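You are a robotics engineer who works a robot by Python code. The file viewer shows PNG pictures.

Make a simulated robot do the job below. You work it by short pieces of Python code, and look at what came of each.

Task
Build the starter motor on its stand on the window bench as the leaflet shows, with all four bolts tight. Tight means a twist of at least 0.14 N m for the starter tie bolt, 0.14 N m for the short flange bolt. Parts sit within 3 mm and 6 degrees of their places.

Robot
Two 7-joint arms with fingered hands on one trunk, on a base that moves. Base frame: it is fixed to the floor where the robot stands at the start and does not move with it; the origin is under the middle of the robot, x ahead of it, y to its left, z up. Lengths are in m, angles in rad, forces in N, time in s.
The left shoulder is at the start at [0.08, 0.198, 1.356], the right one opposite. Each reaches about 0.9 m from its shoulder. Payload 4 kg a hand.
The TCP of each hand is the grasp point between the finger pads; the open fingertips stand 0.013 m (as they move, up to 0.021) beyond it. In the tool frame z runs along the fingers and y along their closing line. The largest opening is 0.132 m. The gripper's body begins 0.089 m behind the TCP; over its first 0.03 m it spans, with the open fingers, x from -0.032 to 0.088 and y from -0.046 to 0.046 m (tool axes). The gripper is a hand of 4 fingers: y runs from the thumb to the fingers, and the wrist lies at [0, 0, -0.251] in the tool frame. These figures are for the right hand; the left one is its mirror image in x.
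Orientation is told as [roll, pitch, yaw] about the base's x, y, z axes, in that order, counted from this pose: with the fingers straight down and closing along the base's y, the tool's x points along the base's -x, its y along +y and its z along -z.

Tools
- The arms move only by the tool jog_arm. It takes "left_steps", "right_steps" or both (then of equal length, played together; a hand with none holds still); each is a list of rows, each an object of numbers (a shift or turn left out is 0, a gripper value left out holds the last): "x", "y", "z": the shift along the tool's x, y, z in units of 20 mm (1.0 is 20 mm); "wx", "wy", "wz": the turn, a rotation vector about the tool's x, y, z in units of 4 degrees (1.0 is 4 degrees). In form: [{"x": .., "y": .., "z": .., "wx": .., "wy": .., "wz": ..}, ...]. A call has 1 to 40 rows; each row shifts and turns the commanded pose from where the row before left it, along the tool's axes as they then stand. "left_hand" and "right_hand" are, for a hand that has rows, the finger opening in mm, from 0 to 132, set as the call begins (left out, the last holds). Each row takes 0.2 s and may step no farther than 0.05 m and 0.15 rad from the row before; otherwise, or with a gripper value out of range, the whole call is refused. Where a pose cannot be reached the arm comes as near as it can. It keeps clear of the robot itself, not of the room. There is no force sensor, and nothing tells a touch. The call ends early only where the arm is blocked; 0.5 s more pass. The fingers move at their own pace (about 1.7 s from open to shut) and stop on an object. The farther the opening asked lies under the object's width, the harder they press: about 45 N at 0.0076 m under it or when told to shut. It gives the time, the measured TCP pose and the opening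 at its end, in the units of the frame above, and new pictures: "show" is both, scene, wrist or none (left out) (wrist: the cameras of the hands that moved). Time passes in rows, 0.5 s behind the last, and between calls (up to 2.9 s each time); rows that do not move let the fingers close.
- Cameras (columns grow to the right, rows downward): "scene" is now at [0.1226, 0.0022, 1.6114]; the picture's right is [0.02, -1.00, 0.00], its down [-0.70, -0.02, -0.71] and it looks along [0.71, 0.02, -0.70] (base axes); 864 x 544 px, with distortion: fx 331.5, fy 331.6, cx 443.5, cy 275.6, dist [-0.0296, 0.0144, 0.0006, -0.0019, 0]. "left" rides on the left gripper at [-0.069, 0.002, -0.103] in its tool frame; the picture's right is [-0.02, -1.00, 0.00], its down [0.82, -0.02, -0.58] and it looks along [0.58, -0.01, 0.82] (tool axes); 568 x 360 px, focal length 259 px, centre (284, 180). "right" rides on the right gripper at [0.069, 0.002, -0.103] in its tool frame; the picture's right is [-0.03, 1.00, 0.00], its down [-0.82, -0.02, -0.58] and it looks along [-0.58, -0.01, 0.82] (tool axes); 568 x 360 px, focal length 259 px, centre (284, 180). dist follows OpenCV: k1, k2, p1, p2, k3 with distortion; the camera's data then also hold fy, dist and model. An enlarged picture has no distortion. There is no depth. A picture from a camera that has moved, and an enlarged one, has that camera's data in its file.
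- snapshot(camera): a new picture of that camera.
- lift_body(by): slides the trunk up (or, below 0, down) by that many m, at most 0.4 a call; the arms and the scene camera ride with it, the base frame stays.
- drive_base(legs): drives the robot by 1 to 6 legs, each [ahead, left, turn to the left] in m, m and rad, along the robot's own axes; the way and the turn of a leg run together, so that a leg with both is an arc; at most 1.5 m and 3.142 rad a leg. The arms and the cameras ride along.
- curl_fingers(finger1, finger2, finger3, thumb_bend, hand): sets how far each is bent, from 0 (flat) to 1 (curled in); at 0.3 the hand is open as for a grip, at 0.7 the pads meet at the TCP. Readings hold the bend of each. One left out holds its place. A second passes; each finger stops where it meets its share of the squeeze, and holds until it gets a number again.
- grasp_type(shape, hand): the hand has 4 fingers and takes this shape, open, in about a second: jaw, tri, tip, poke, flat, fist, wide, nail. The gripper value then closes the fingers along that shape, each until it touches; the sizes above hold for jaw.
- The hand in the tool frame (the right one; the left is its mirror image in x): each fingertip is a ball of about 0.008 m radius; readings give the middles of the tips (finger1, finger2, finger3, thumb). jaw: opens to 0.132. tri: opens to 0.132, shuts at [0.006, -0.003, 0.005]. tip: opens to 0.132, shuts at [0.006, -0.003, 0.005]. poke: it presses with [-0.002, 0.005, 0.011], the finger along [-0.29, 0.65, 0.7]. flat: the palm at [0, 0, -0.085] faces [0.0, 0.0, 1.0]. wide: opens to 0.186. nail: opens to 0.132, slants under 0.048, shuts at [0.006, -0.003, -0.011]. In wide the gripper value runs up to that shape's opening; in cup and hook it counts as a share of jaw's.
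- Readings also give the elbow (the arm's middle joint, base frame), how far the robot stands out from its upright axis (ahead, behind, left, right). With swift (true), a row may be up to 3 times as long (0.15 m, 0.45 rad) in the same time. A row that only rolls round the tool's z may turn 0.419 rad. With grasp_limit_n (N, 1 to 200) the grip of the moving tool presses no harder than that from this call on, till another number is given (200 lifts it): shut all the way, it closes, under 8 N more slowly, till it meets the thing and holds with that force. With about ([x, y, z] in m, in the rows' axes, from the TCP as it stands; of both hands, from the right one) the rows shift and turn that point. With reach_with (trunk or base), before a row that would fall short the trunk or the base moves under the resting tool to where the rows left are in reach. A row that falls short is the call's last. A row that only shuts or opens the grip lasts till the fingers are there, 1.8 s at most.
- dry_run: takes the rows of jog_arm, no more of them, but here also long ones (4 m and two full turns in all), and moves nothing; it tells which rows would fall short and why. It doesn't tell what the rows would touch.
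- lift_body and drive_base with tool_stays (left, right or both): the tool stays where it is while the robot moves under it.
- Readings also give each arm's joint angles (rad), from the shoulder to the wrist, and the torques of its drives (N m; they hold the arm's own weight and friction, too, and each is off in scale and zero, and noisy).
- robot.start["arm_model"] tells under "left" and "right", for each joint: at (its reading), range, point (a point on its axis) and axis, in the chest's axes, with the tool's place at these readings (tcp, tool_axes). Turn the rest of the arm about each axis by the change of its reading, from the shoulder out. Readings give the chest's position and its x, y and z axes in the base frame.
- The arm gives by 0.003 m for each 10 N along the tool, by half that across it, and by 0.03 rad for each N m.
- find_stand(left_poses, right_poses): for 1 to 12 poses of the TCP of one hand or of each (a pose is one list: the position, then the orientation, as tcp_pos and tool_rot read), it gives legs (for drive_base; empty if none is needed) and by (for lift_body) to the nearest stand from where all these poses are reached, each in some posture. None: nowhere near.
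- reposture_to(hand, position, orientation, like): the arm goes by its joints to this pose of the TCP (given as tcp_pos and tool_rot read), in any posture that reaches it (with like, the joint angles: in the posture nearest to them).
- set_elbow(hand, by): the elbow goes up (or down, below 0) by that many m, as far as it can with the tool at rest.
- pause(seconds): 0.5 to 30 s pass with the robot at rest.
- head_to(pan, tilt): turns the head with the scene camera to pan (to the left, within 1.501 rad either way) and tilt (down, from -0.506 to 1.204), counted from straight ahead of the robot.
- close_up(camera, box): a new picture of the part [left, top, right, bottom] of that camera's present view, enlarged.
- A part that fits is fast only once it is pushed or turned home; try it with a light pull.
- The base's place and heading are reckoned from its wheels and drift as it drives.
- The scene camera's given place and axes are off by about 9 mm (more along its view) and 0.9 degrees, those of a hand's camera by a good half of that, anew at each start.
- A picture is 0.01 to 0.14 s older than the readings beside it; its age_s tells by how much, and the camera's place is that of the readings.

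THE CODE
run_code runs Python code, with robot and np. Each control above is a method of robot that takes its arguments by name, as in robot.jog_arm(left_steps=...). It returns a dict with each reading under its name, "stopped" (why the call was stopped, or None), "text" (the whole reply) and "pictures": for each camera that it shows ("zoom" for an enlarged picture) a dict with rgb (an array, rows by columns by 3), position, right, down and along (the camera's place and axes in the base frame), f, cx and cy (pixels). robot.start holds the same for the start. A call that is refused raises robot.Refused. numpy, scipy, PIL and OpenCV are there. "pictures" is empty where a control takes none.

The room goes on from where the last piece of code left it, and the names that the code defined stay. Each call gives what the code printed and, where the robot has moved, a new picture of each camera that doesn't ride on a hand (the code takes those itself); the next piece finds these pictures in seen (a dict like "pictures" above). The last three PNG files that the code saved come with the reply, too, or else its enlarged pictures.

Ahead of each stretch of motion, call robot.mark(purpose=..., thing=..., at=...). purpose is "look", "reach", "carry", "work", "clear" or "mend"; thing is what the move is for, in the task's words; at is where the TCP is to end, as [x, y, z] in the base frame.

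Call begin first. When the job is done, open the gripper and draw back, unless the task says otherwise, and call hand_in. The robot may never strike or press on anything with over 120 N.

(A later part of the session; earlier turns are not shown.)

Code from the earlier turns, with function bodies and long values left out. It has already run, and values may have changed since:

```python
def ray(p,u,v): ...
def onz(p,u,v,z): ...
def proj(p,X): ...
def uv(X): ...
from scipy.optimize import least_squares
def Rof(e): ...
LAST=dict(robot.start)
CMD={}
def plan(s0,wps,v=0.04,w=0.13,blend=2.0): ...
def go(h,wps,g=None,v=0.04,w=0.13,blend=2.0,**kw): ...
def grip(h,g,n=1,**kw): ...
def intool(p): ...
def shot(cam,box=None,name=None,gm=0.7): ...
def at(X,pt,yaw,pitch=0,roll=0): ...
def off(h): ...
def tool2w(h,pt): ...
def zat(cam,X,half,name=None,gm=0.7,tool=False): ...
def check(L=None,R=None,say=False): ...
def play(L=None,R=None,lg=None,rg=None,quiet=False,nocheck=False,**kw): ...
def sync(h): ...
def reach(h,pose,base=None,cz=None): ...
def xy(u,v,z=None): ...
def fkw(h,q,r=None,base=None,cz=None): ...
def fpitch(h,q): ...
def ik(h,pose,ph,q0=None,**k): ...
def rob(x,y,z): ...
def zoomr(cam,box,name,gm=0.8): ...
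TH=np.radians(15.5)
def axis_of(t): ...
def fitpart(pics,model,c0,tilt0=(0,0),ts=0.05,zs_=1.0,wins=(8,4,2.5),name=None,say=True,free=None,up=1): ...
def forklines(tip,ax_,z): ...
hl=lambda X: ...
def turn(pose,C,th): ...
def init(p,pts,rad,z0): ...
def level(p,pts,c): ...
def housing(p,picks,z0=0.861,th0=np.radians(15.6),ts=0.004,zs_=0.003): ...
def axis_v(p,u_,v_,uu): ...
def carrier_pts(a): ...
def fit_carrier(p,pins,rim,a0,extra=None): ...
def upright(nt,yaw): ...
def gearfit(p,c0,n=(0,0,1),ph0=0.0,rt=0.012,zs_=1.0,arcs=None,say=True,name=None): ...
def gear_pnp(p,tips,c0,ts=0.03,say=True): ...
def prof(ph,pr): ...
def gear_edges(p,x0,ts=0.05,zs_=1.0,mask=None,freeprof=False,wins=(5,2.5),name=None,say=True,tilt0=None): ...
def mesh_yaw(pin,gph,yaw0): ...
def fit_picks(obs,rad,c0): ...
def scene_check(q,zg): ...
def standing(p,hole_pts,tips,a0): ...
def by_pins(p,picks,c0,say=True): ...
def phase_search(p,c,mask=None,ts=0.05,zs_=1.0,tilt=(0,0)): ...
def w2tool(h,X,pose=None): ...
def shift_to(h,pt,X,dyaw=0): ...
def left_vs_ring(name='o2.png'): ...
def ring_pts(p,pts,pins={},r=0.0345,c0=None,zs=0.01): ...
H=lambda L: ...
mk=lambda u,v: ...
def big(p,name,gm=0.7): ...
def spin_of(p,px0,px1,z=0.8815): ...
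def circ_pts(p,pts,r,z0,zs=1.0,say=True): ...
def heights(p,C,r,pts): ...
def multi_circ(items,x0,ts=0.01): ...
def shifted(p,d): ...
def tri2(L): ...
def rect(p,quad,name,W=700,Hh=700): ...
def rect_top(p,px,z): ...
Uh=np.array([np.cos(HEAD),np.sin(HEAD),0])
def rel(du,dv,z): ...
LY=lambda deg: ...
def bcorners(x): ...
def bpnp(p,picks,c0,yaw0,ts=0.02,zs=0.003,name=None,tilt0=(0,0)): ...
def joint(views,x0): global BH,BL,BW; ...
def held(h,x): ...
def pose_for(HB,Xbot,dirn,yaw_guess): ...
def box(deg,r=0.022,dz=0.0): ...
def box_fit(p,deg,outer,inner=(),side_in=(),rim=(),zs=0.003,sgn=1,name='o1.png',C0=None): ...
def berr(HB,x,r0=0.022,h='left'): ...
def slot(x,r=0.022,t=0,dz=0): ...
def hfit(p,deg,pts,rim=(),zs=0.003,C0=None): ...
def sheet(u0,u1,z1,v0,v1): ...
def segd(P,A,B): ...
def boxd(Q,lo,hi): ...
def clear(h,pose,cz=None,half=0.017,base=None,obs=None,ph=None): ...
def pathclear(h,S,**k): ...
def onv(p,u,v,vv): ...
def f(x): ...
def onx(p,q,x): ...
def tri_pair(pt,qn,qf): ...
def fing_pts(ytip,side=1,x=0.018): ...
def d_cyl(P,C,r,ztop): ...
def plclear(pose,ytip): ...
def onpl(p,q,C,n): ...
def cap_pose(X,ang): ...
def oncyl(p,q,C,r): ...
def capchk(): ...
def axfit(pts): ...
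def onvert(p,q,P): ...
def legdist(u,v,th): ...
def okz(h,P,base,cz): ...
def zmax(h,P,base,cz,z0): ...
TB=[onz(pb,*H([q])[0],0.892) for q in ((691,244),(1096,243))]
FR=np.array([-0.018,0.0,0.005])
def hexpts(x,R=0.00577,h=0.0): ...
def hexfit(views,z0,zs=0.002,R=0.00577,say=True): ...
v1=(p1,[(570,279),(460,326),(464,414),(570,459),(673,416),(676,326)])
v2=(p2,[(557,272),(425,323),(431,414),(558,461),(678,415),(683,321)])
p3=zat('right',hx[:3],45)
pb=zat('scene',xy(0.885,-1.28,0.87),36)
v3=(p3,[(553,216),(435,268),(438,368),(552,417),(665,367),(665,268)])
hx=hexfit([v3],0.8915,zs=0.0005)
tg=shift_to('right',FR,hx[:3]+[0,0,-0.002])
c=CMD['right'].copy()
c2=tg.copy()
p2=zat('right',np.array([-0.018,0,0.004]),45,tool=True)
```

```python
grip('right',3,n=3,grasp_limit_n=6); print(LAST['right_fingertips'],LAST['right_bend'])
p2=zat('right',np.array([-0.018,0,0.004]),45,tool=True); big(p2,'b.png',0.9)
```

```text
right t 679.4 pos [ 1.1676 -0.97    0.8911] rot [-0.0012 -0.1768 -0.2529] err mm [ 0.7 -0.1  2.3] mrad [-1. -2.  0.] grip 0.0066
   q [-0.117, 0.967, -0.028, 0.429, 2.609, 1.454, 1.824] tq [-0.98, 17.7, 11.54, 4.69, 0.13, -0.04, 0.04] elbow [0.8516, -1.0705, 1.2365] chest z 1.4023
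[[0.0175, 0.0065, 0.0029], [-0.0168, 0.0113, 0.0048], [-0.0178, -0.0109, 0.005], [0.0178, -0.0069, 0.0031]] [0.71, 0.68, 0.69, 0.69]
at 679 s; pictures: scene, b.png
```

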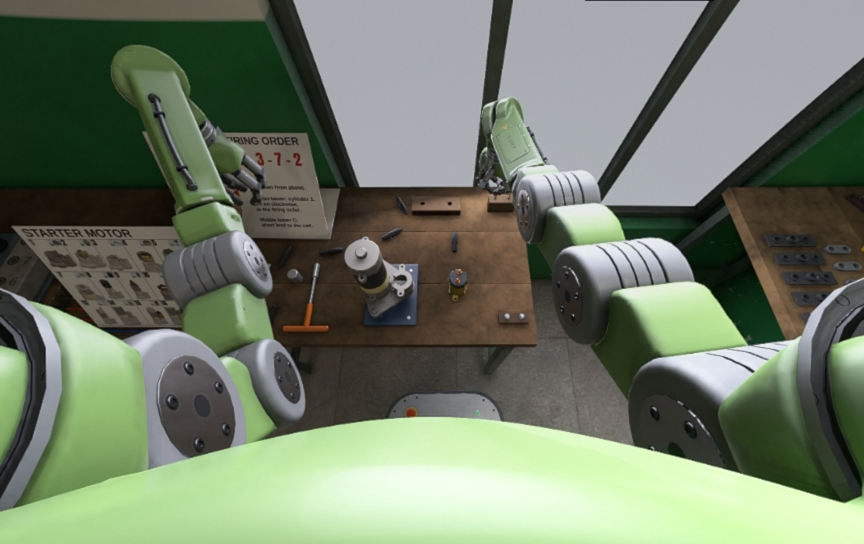

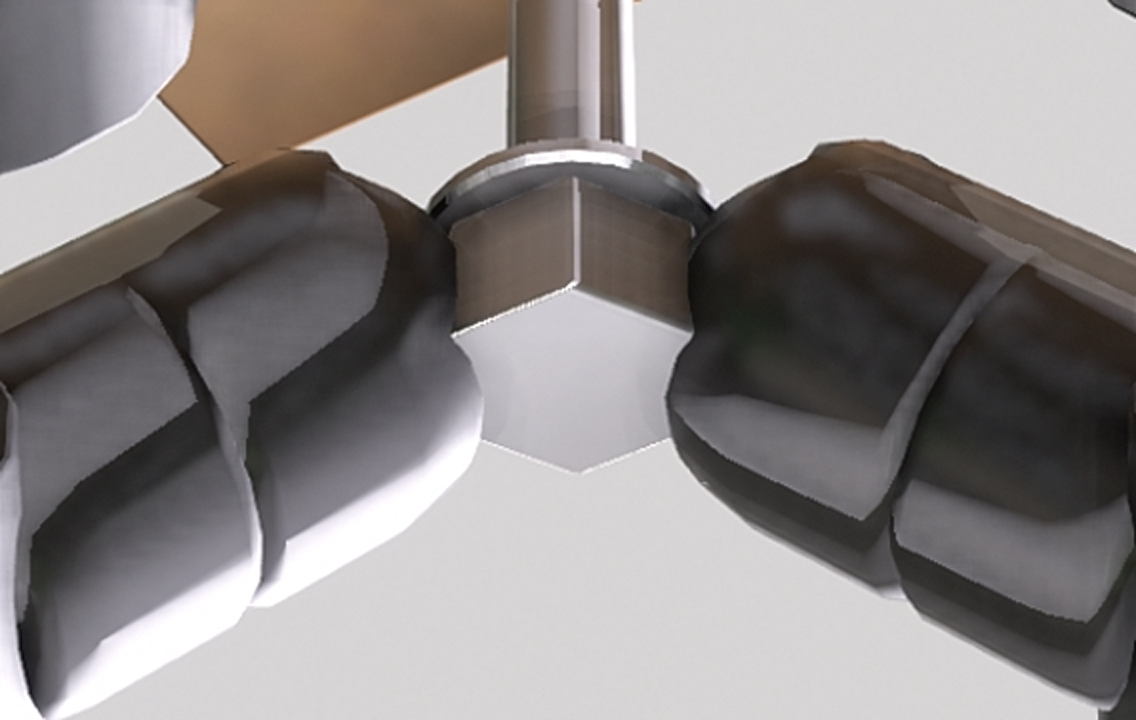

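```python
c=CMD['right'].copy(); up=c.copy(); up[2]+=0.025; up[:2]+=0.0015*Uh[:2]
robot.mark(purpose='carry',thing='starter tie bolt',at=[float(x) for x in up[:3]])
go('right',[up],v=0.008); print(LAST['right_fingertips'])
p=shot('right'); big(p,'a.png',0.9)
p2=zat('right',np.array([-0.018,0,0.004]),45,tool=True); big(p2,'b.png',0.9)
```

```text
right t 680.8 pos [ 1.1669 -0.9713  0.9164] rot [-0.0005 -0.175  -0.2532] err mm [-1.4 -1.7  2.6] mrad [-1. -1. -0.] grip 0.0065
   q [-0.115, 0.848, 0.113, 0.534, 2.552, 1.616, 1.744] tq [-0.49, 18.76, 12.5, 4.91, -0.02, -0.17, -0.02] elbow [0.8419, -1.0757, 1.2221] chest z 1.4023
[[0.0175, 0.0065, 0.0029], [-0.0168, 0.0113, 0.0048], [-0.0178, -0.0109, 0.005], [0.0178, -0.0069, 0.0031]]
at 681 s; pictures: scene, a.png, b.png
```

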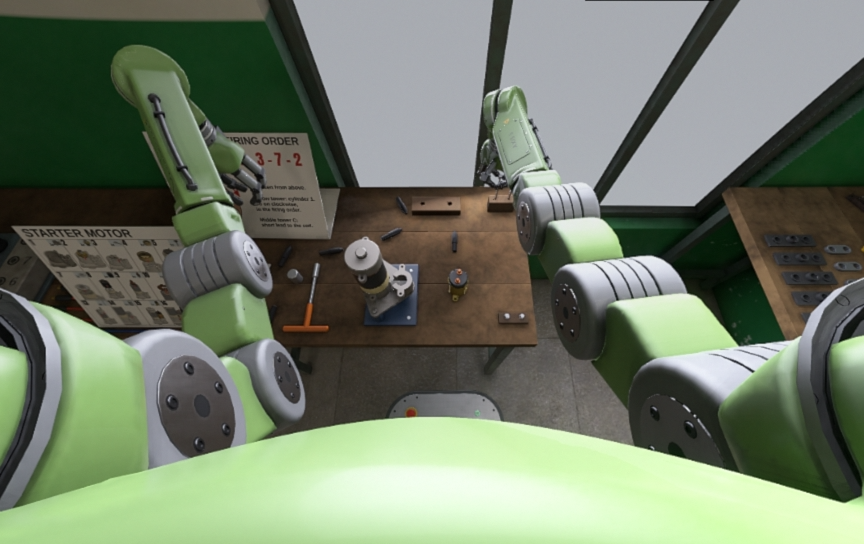

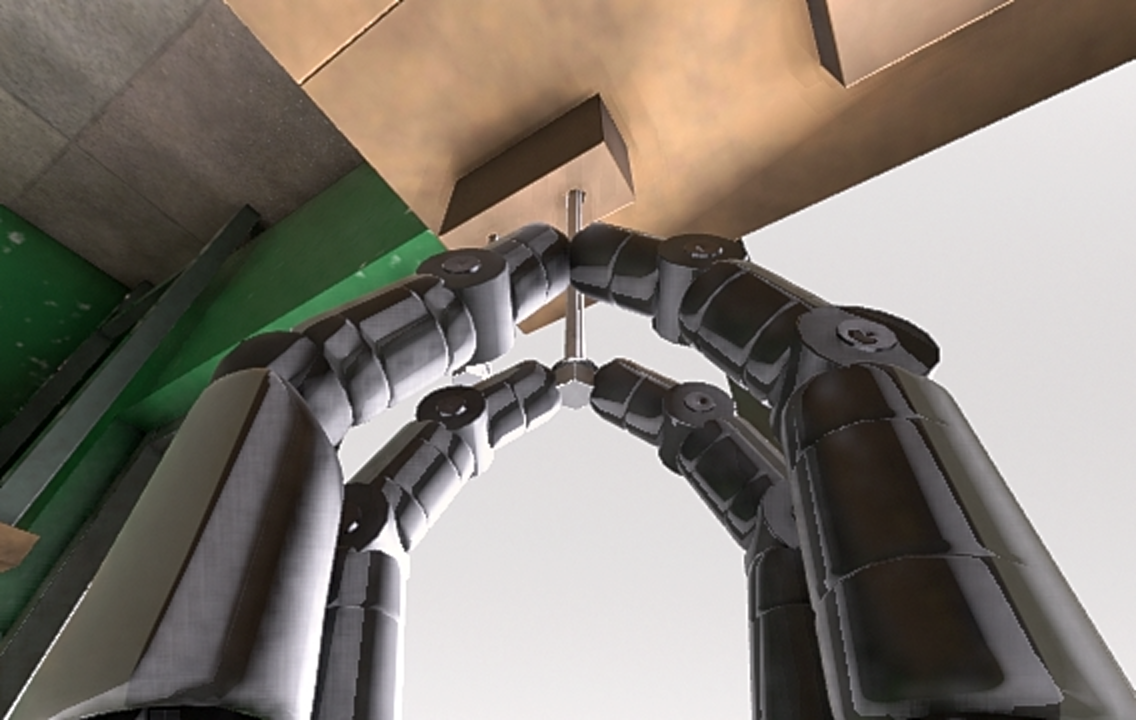

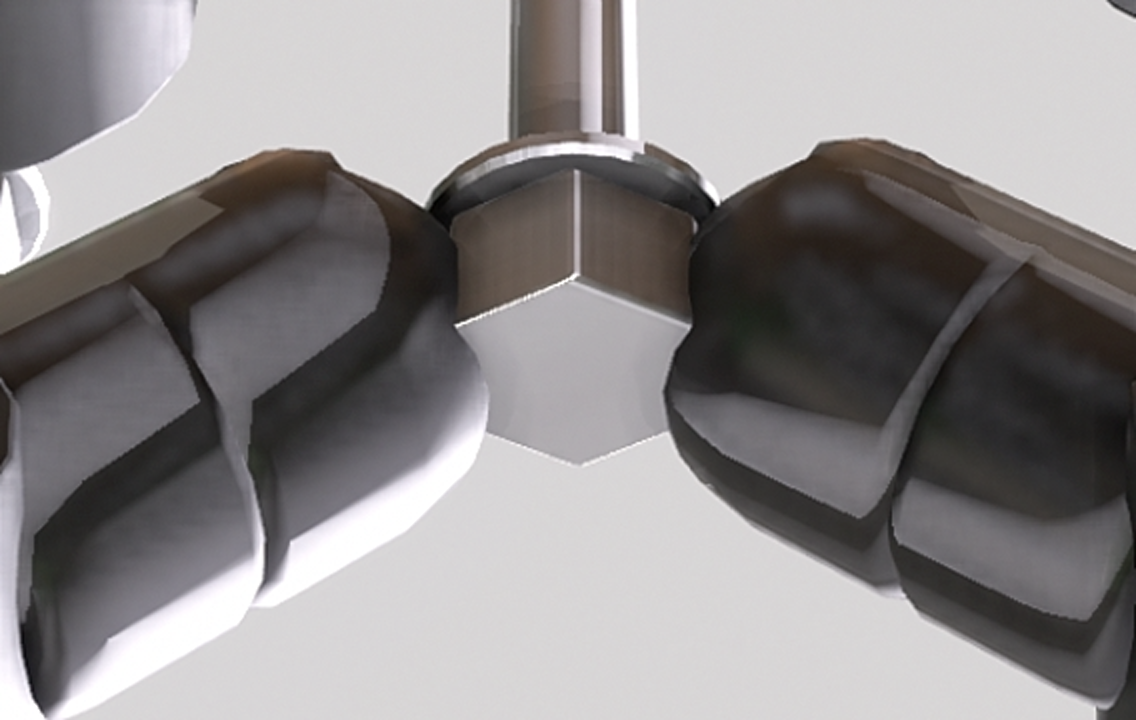

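```python
c=CMD['right'].copy(); up=c.copy(); up[2]+=0.04
go('right',[up],v=0.012); print(LAST['right_fingertips'])
p2=zat('right',np.array([-0.018,0,0.004]),45,tool=True); big(p2,'b.png',0.9)
pt_=zat('right',np.array([0.004,0,0.13]),45,tool=True); big(pt_,'a.png',0.9)
```

```text
right t 682.3 pos [ 1.1662 -0.9705  0.9571] rot [-0.0003 -0.1767 -0.2533] err mm [-2.1 -0.9  3.3] mrad [-0. -2. -0.] grip 0.0065
   q [-0.117, 0.766, 0.25, 0.616, 2.475, 1.796, 1.653] tq [-0.74, 18.73, 12.99, 5.3, -0.1, -0.13, 0.03] elbow [0.8356, -1.079, 1.2185] chest z 1.4023
[[0.0175, 0.0065, 0.0029], [-0.0168, 0.0113, 0.0048], [-0.0177, -0.0108, 0.0041], [0.0178, -0.0069, 0.0031]]
at 682 s; pictures: scene, b.png, a.png
```

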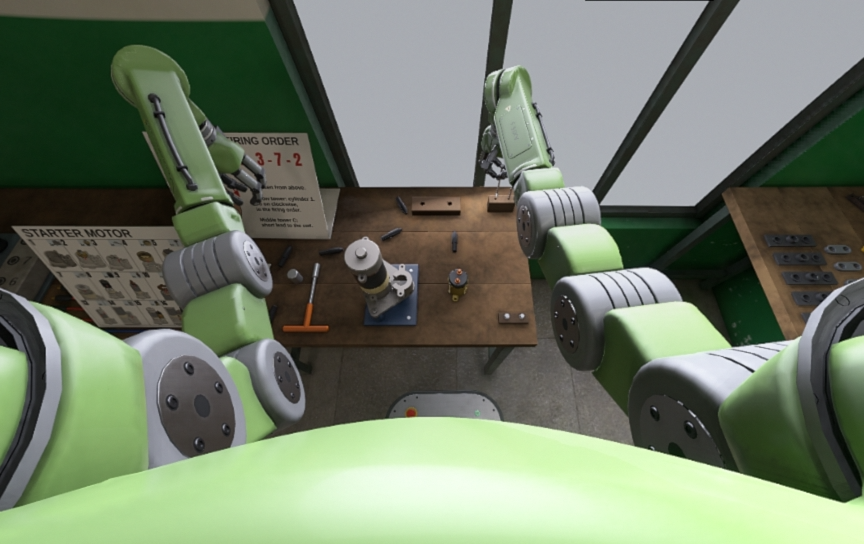

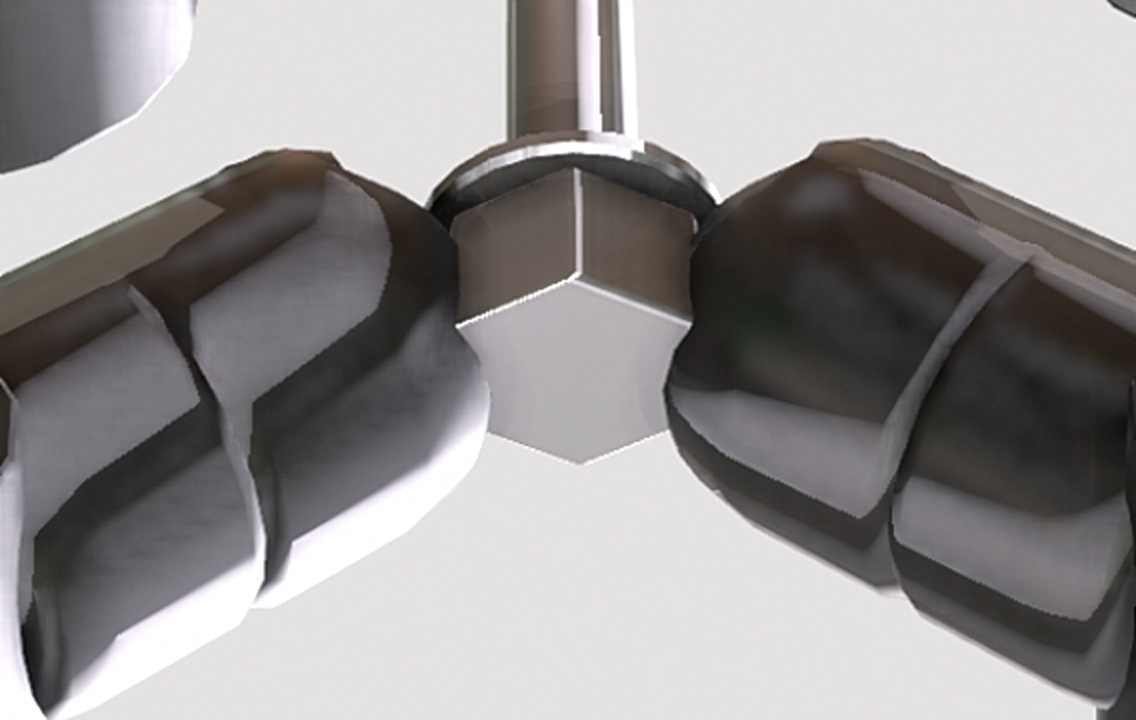

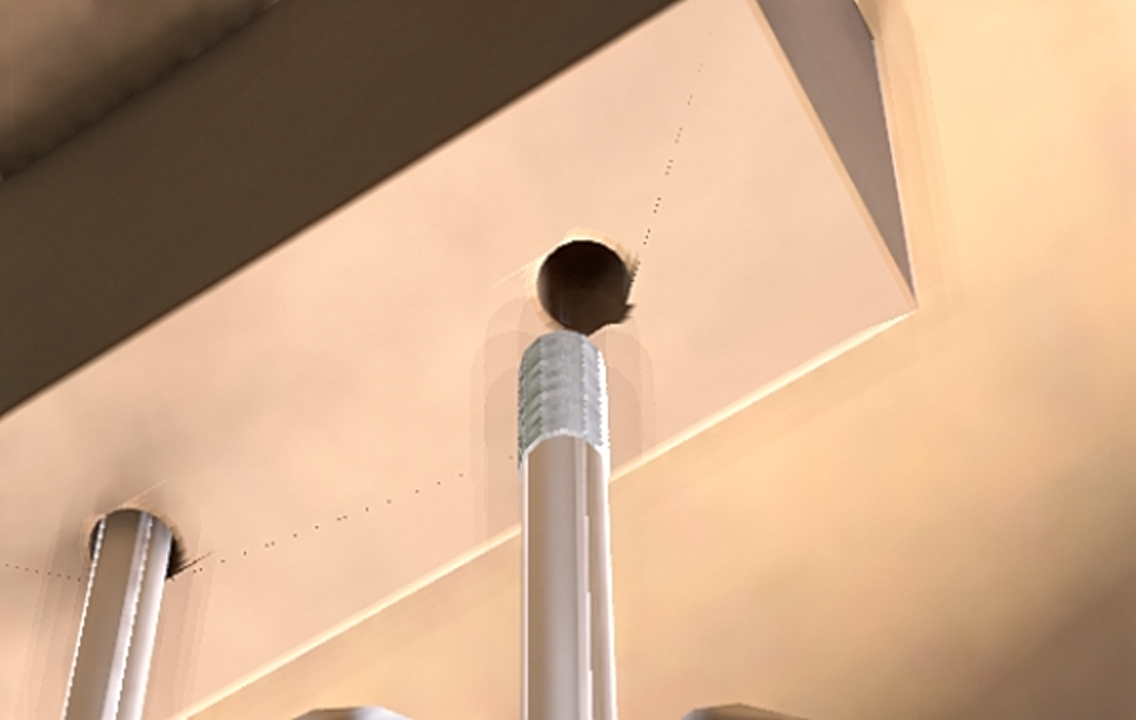

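```python
hd=hexfit([(p2,[(577,276),(456,326),(580,466),(692,326)])],tool2w('right',[-0.018,0,0.003])[2],zs=0.001)
print(w2tool('right',hd[:3]))
def tip_on_sphere(p,q,head,L):
    o,d=ray(p,*H([q])[0]); d=d/np.linalg.norm(d); b=d@(o-head); t=-b+np.sqrt(b*b-((o-head)@(o-head)-L*L)); return o+t*d
for L_ in (0.125,0.1315):
    tp=tip_on_sphere(pt_,(562,375),hd[:3],L_); print(L_,tp,w2tool('right',tp),np.degrees((tp-hd[:3])[:2]/L_))
print('hole',onz(pt_,*H([(583,287)])[0],0.81))
pb=zat('scene',tp+[0,0,0.0],30); big(pb,'a.png')
```

```text
hex [ 1.1854 -0.9752  0.9558] [ 0.8817 -1.2565] corner dir 29.5 res 0.38
[-0.0192  0.0002  0.0047]
0.125 [ 1.1843 -0.9755  0.8308] [ 0.0037 -0.0003  0.1276] [-0.4863 -0.1147]
0.1315 [ 1.1873 -0.9763  0.8243] [ 0.0018 -0.0003  0.1345] [ 0.8231 -0.4578]
hole [ 1.1879 -0.9748  0.81  ]
at 682 s; pictures: a.png
```

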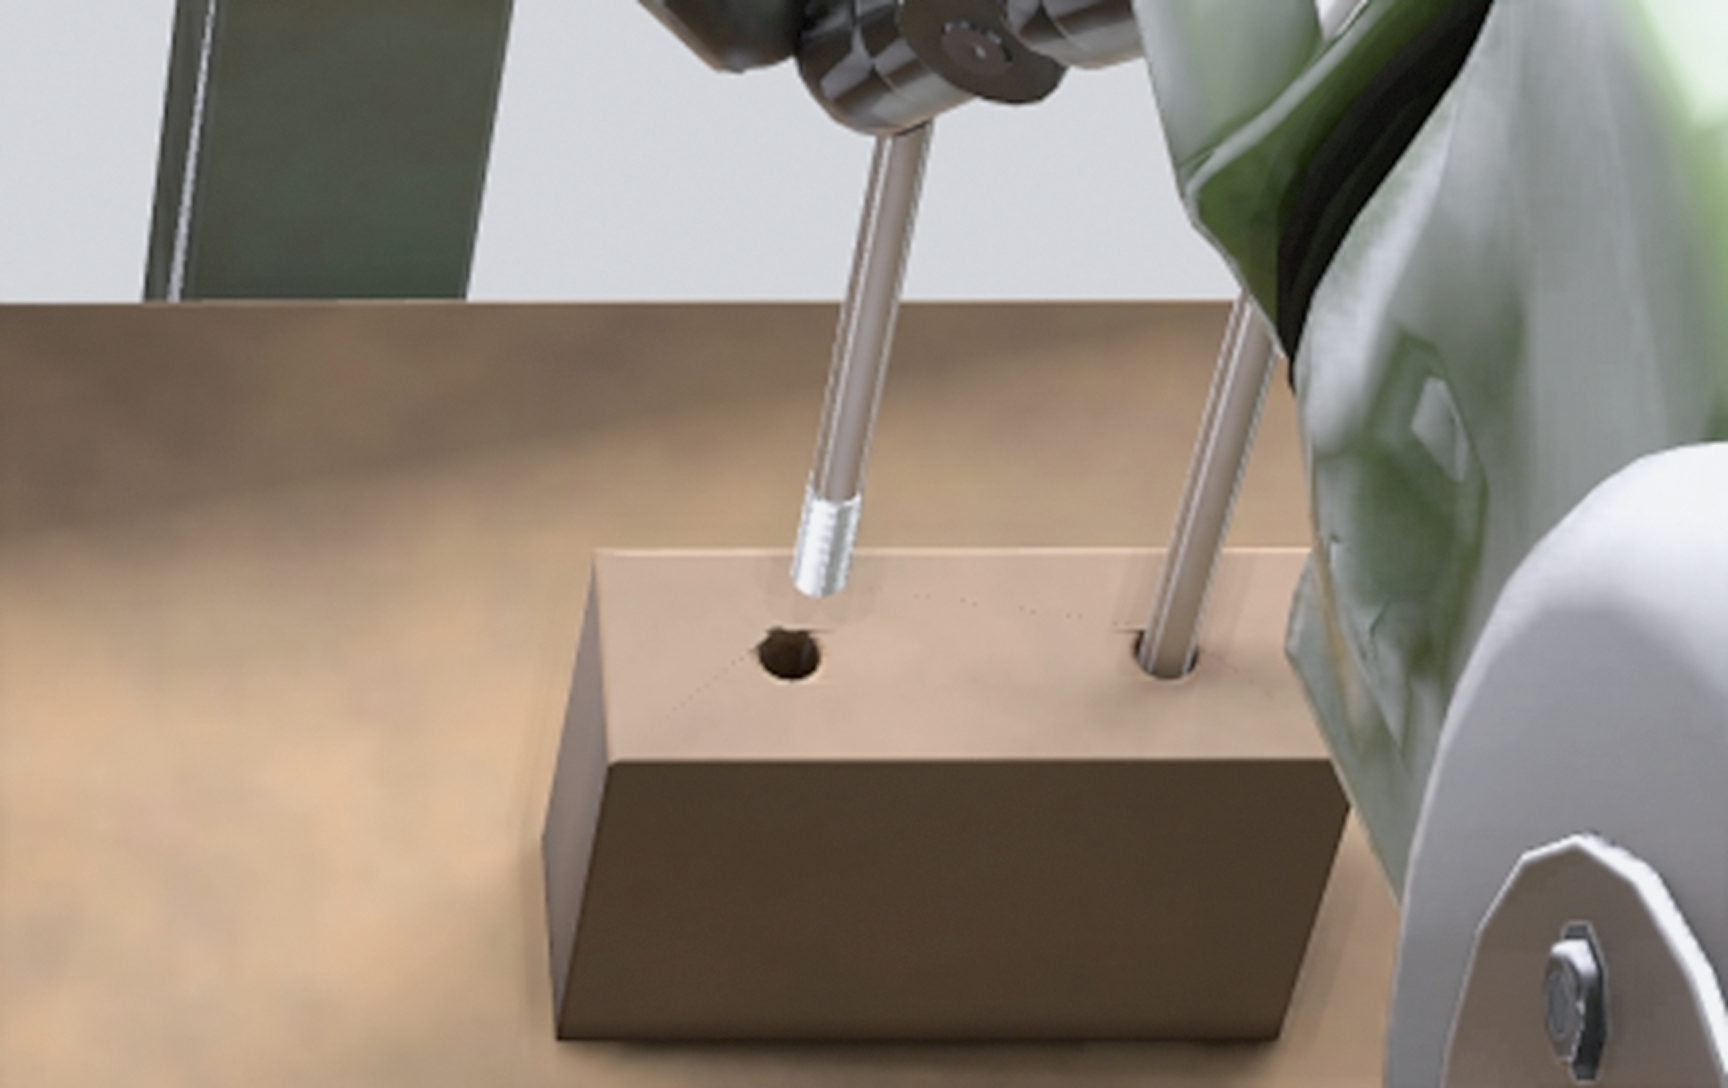

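```python
def reltri(pa,qa,ra,pb_,qb,rb,zref):
    """point seen at qa/qb, with a common reference point (ra/rb) at height zref; result in a's frame"""
    A=onz(pa,*H([ra])[0],zref); B=onz(pb_,*H([rb])[0],zref)
    o1,d1=ray(pa,*H([qa])[0]); o2,d2=ray(pb_,*H([qb])[0]); o2=o2+A-B
    t=np.linalg.lstsq(np.c_[d1,-d2],o2-o1,rcond=None)[0]; P1=o1+t[0]*d1; P2=o2+t[1]*d2
    print('rel mm',np.round((P1-A)*1000,1),'miss',round(np.linalg.norm(P1-P2)*1000,2),'angle',round(np.degrees(np.arccos(d1@d2/np.linalg.norm(d1)/np.linalg.norm(d2))))); return P1
tp=reltri(pt_,(562,375),(583,287),pb,(819,574),(789,654),0.81)
print(tp,np.linalg.norm(tp-hd[:3]),w2tool('right',tp))
print('thread dia',np.linalg.norm(onz(pt_,*H([(518,400)])[0],tp[2]+0.003)-onz(pt_,*H([(607,400)])[0],tp[2]+0.003)),'hole',np.linalg.norm(onz(pt_,*H([(538,287)])[0],0.81)-onz(pt_,*H([(628,287)])[0],0.81)))
```

```text
rel mm [-1.1 -1.3 15.6] miss 0.17 angle 16
[ 1.1867 -0.9761  0.8256] 0.13027466527477088 [ 0.0022 -0.0003  0.1332]
thread dia 0.006071350981339609 hole 0.0065057628005187095
at 682 s; pictures: none, as the robot has not moved
```

```python
BT=dict(head=w2tool('right',hd[:3]),tip=w2tool('right',tp)); BL_=0.1303
def bolt_pose(B,Xtip,yaw,tilt=(0,0)):
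    a=B['head']-B['tip']; a=a/np.linalg.norm(a)
    s=least_squares(lambda e:(Rof([e[0],e[1],yaw])@a)[:2]-np.asarray(tilt),[0,0]); return at(Xtip,B['tip'],yaw,s.x[1],s.x[0])
EN=xy(0.550,-0.9245,0.975)
hov=bolt_pose(BT,EN+[0,0,0.009],TH); print(hov,np.degrees(hov[3:5]))
w1=bolt_pose(BT,xy(0.80,-1.19,0.90),TH+np.radians(-22)); w2=bolt_pose(BT,xy(0.60,-1.02,0.985),TH+np.radians(-4)); w3=bolt_pose(BT,xy(0.545,-0.955,0.99),TH)
S=plan(CMD['right'],[w1,w2,w3,(hov,0.015)],v=0.03); print([reach('right',s)[2] for s in S])
for s in S[-8:]: g=s[:3]+Rof(s[3:])@BT['tip']; print(np.round(uv(g[:2]),3),round(g[2],3))
assert check(R=S)
robot.mark(purpose='carry',thing='starter tie bolt',at=[float(x) for x in hov[:3]])
play(R=S); sync('left')
p2=zat('right',np.array([-0.018,0,0.004]),45,tool=True); big(p2,'b.png',0.9)
pt_=zat('right',BT['tip']+[0,0,0.02],45,tool=True); big(pt_,'a.png',0.9)
pb=zat('scene',EN,24); big(pb,'c.png')
```

```text
[ 0.7581 -0.7494  1.1157  0.0039 -0.165   0.2705] [ 0.2244 -9.4537]
[(-14, -1), (-11, 5), (-7, 11), (-4, 16), (-2, 21), (0, 25), (2, 28), (4, 28), (8, 27), (12, 27), (15, 27), (18, 27), (20, 27), (23, 27), (24, 27), (25, 26), (24, 26), (24, 26), (22, 26), (20, 26), (19, 26)]
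[ 0.62  -1.037] 0.977
[ 0.599 -1.018] 0.983
[ 0.58  -0.996] 0.987
[ 0.561 -0.974] 0.989
[ 0.549 -0.954] 0.989
[ 0.548 -0.939] 0.987
[ 0.549 -0.928] 0.985
[ 0.55  -0.924] 0.984
right t 687.7 pos [ 0.757  -0.7523  1.1173] rot [ 0.0048 -0.1653  0.2675] err mm [-1.1 -2.9  1.6] mrad [ 1. -0. -3.] grip 0.0063
   q [-0.981, -0.08, 1.328, 0.855, 1.869, 2.67, 1.363] tq [-0.71, 11.11, 12.74, 5.23, 0.0, -0.12, -0.04] elbow [0.6278, -1.0339, 1.2403] chest z 1.4285
at 688 s; pictures: scene, b.png, a.png, c.png
```

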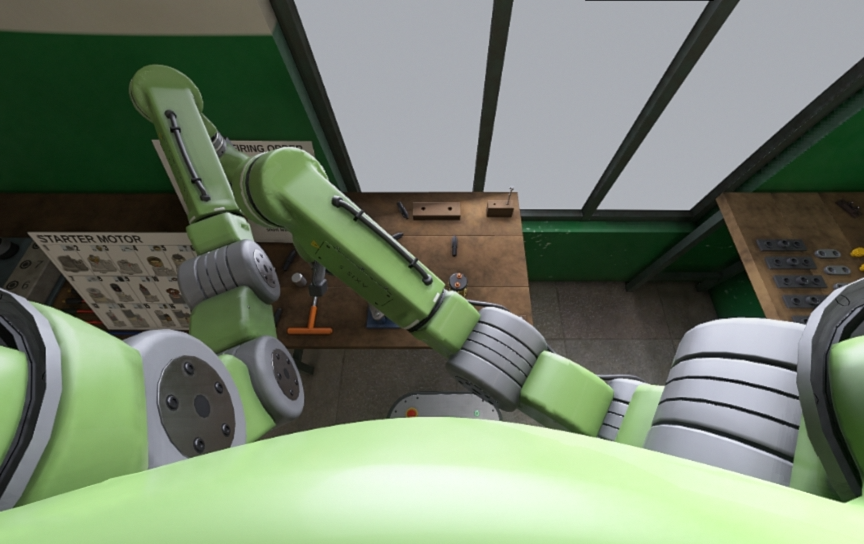

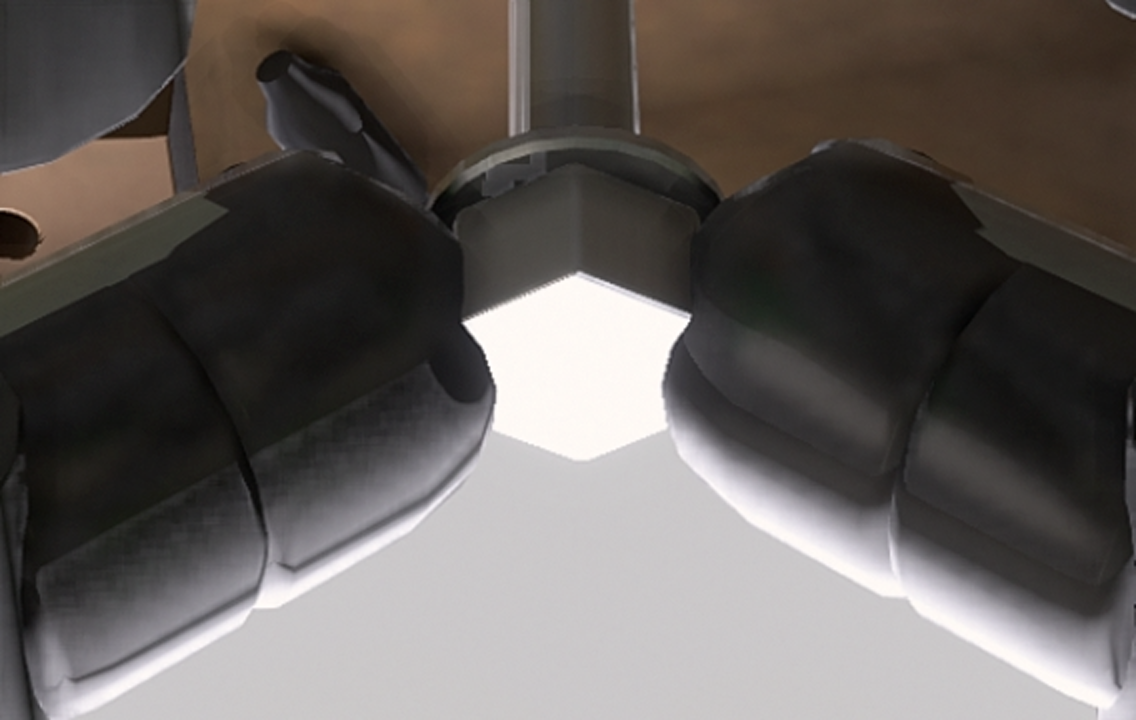

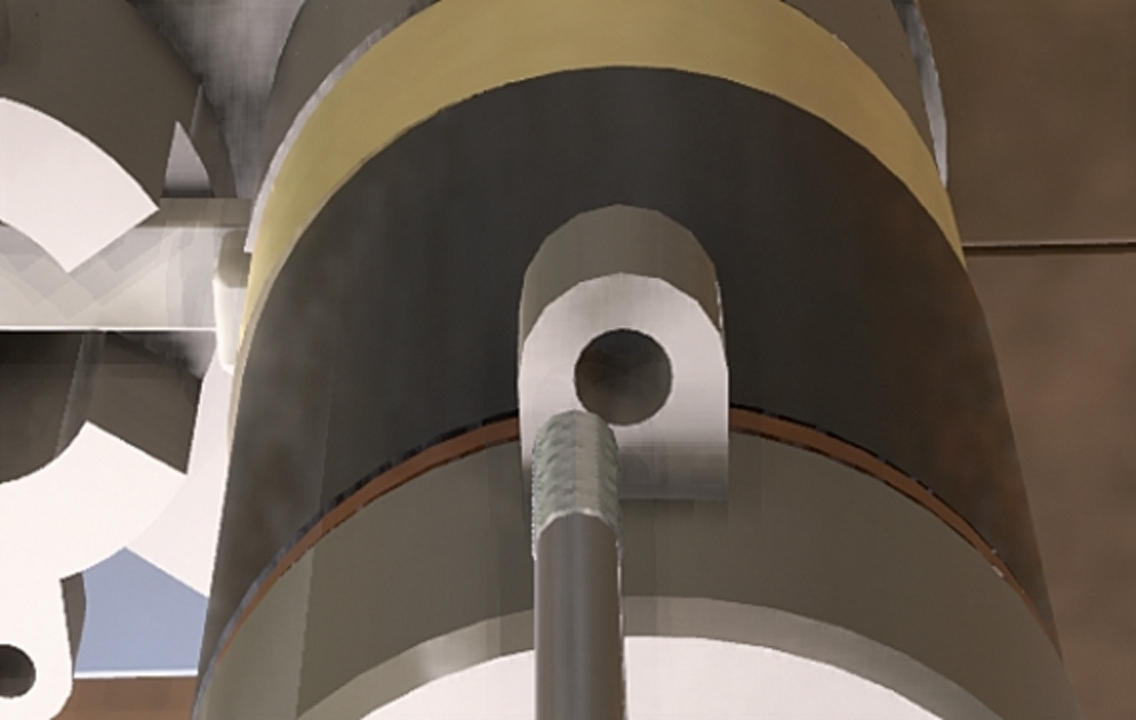

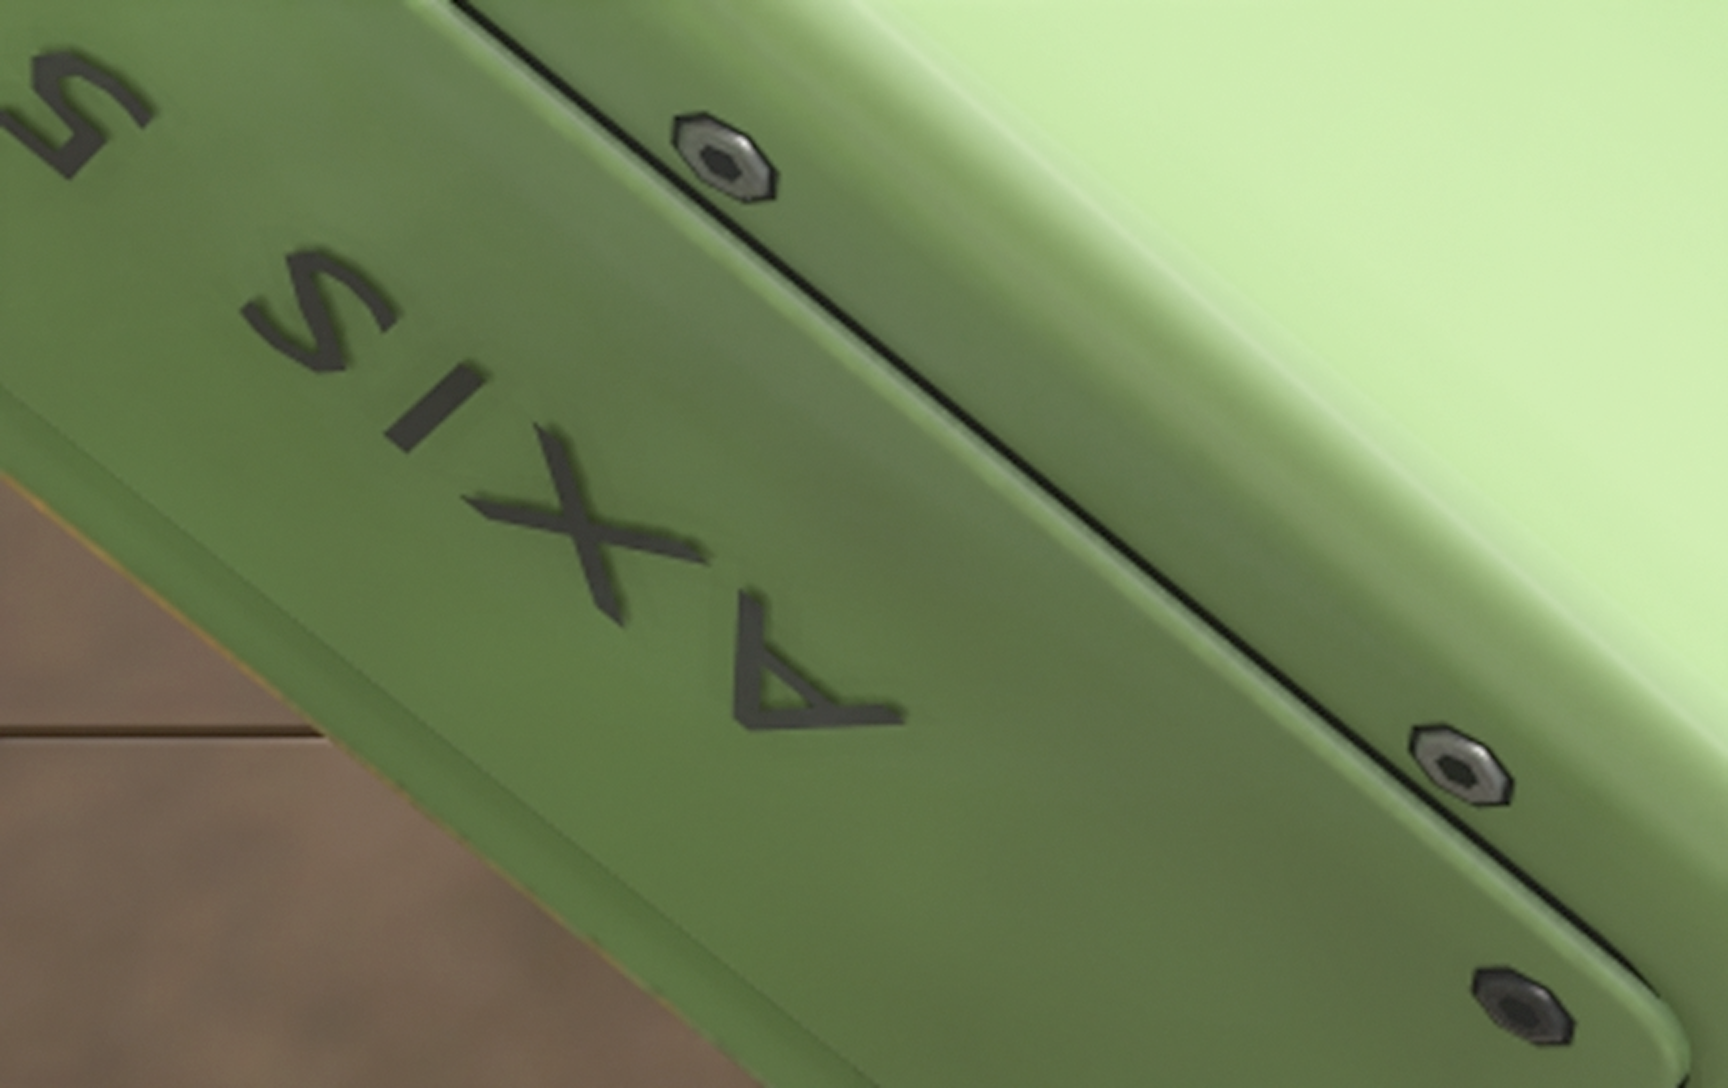

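```python
def bolt_now(qt,p,B,L=0.1305):
    head=tool2w('right',B['head']); tp=tip_on_sphere(p,qt,head,L); B['tip']=w2tool('right',tp)
    print('tip',np.round(uv(tp[:2]),4),round(tp[2],4),'tilt uv deg',np.round(np.degrees(uv((head-tp)[:2])/L),2)); return tp
BT['head']=BT['head']+[0.0001,0,0.0003]
tp=bolt_now((575,454),pt_,BT)
EN=onz(pt_,*H([(623.5,376)])[0],0.9745); print(uv(EN[:2]),np.round(uv((tp-EN)[:2])*1000,1),(tp-EN)[2])
print('hole dia',np.linalg.norm(onz(pt_,*H([(574,376)])[0],0.9745)-onz(pt_,*H([(673,376)])[0],0.9745)))
tg=shift_to('right',BT['tip'],EN+[0,0,0.0025]); print(tg-CMD['right'])
go('right',[tg],v=0.004)
pt_=zat('right',BT['tip']+[0,0,0.0],24,tool=True); big(pt_,'a.png',0.9)
```

```text
tip [ 0.5496 -0.9269] 0.9851 tilt uv deg [-0.64 -0.05]
[ 0.5489 -0.9234] [ 0.8 -3.6] 0.010557038150412201
hole dia 0.00705989515712401
[-0.0017  0.0032 -0.0081  0.      0.      0.    ]
right t 689.1 pos [ 0.754  -0.7467  1.1106] rot [ 0.0066 -0.1652  0.2675] err mm [-2.4 -0.5  2.9] mrad [ 3. -0. -3.] grip 0.0063
   q [-0.99, -0.07, 1.293, 0.859, 1.92, 2.613, 1.424] tq [-0.95, 10.7, 12.66, 5.1, -0.01, -0.23, 0.05] elbow [0.6289, -1.0348, 1.2411] chest z 1.4321
at 689 s; pictures: scene, a.png
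```

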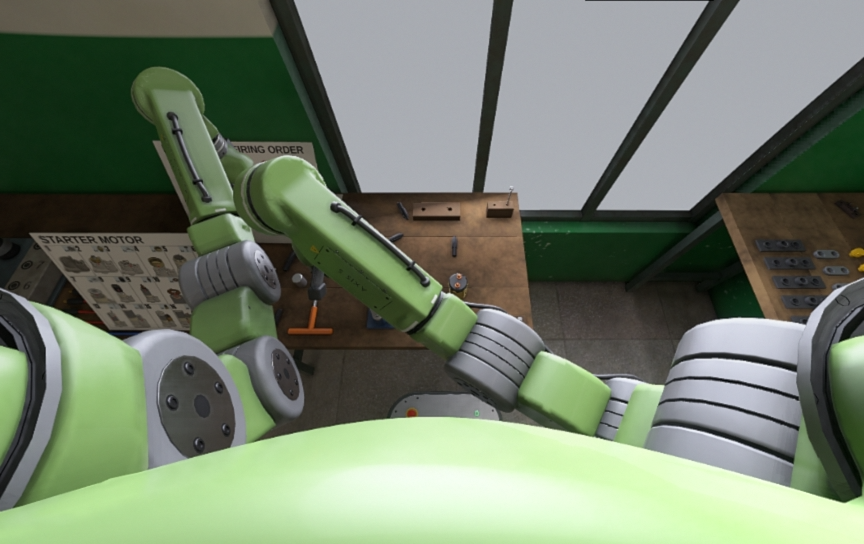

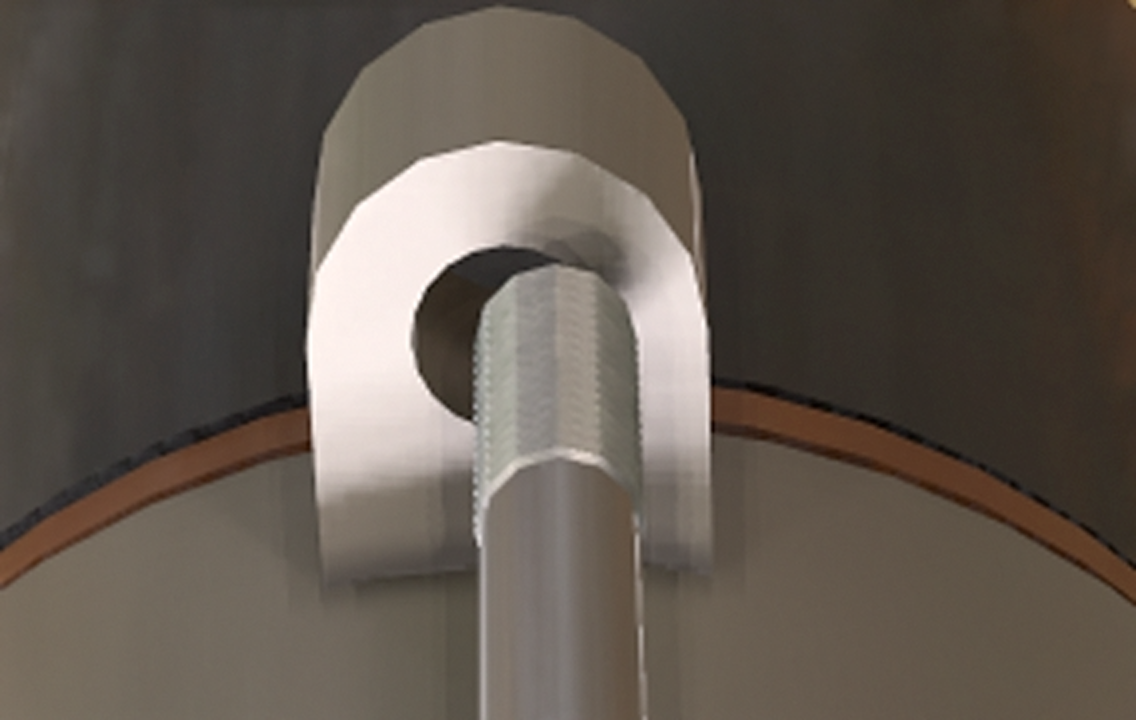

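```python
def align(qt,qh,zh,dz,v=0.003,gain=1.0,half=24,move=True):
    global pt_,EN
    tp=bolt_now(qt,pt_,BT); EN=onz(pt_,*H([qh])[0],zh); print('tip-hole uv mm',np.round(uv((tp-EN)[:2])*1000,2),'above',round((tp-EN)[2]*1000,1))
    if not move: return
    tg=shift_to('right',BT['tip'],EN+[0,0,dz]); tg[:2]=CMD['right'][:2]+gain*(tg[:2]-CMD['right'][:2]); print('cmd',np.round((tg-CMD['right'])[:3]*1000,1))
    go('right',[tg],v=v,blend=1,quiet=True)
    g=tool2w('right',BT['tip'])-EN; print('now by pose',np.round(uv(g[:2])*1000,1),round(g[2]*1000,1),'err',np.round(off('right')[:3]*1000,1))
    pt_=zat('right',BT['tip'],half,tool=True); big(pt_,'a.png',0.9)
align((557,344),(507,339),0.9745,0.0018)
```

```text
tip [ 0.5476 -0.9204] 0.9783 tilt uv deg [-0.4  -0.16]
tip-hole uv mm [-1.5   1.87] above 3.8
cmd [ 1.9 -1.4 -2. ]
now by pose [ 0.3 -0.5] 0.9 err [-2.  -0.7  2. ]
at 690 s; pictures: scene, a.png
```

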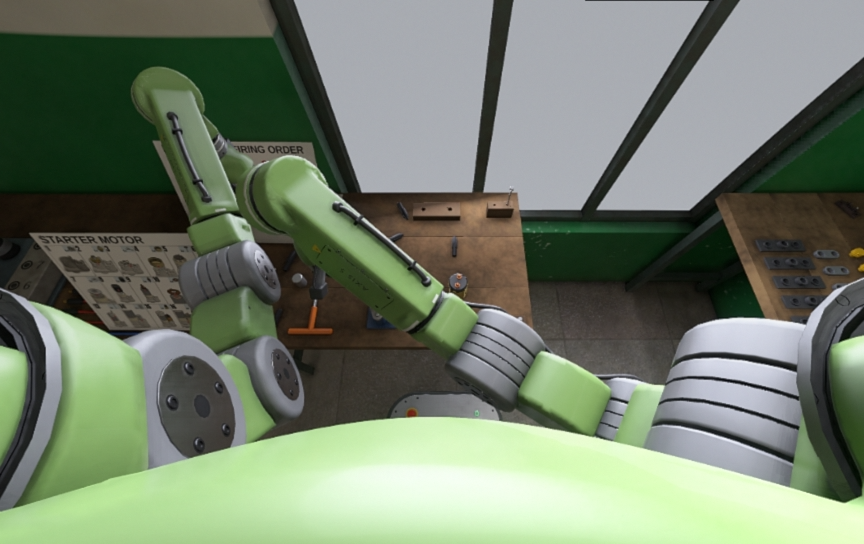

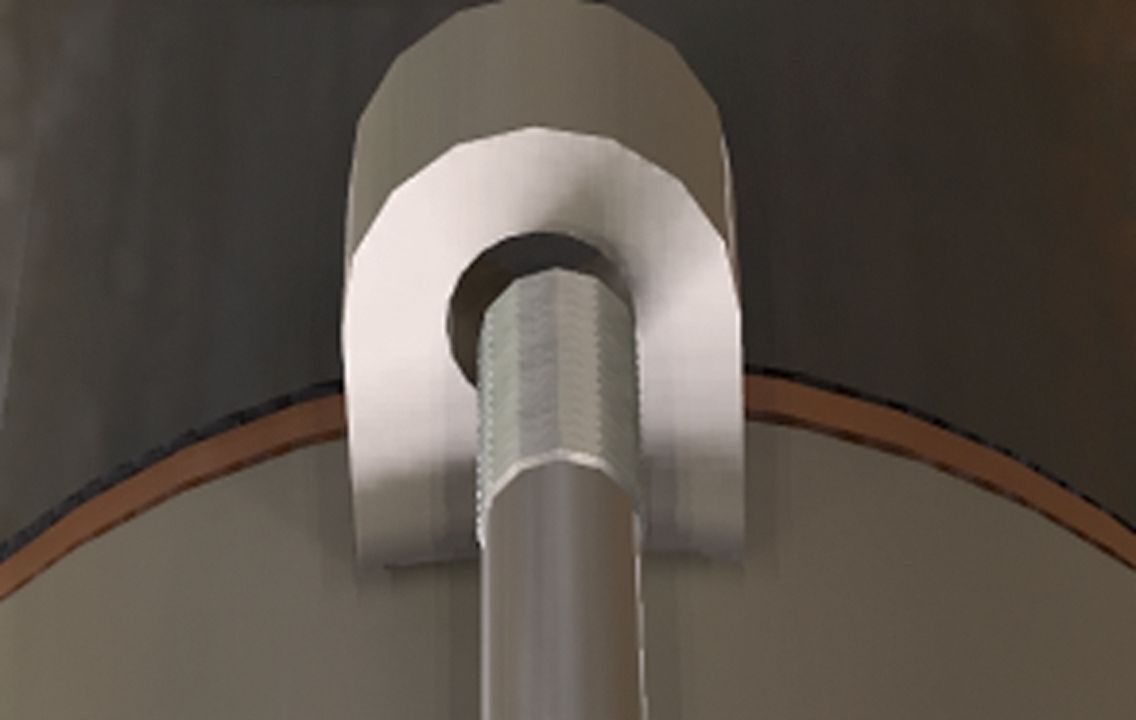

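```python
align((558,347),(541,325),0.9745,-0.0025,v=0.0015,gain=1.0)
```

```text
tip [ 0.549  -0.9227] 0.9754 tilt uv deg [-0.2  -0.12]
tip-hole uv mm [0.47 0.62] above 0.9
cmd [-0.3 -0.7 -3.4]
now by pose [-0.6 -0.2] -2.3 err [-2.6 -1.1  2.2]
at 692 s; pictures: scene, a.png
```

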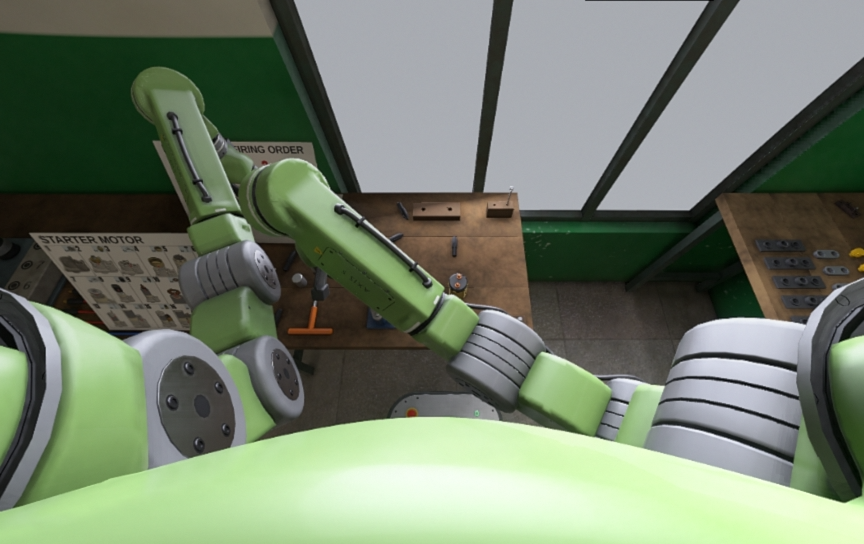

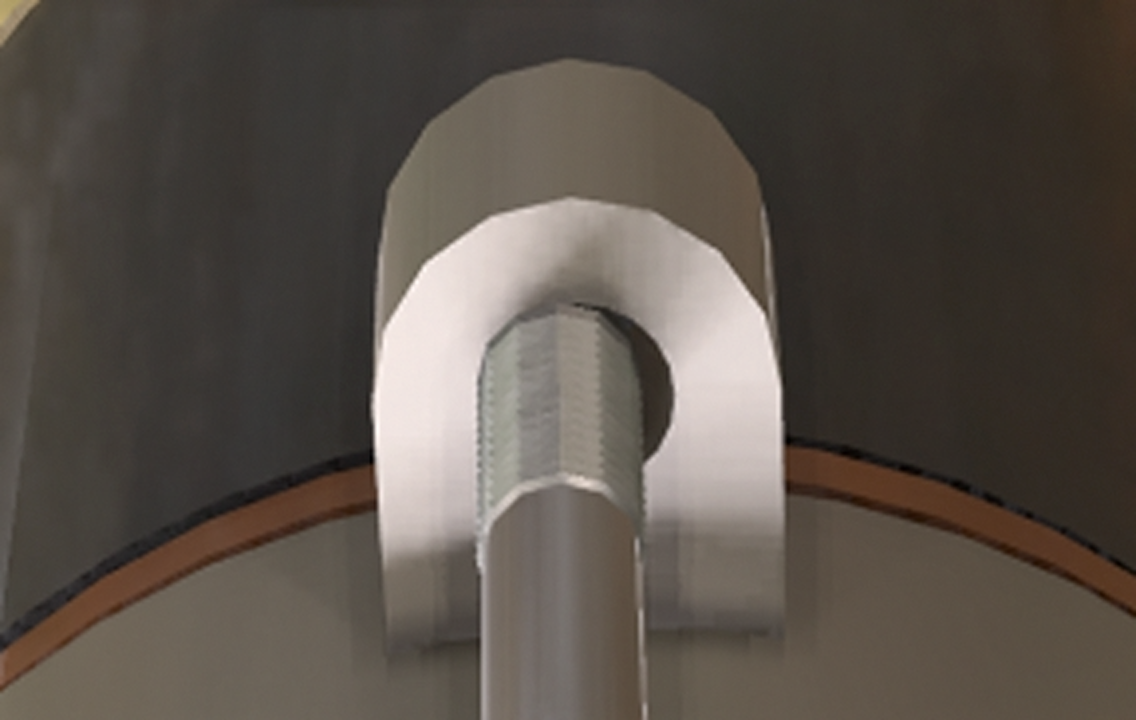

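```python
print(proj(intool(pt_),BT['tip'])*2+0.5)
p2=zat('right',np.array([-0.018,0,0.004]),45,tool=True); big(p2,'b.png',0.7)
```

```text
[557.6816 358.6707]
at 692 s; pictures: b.png
```

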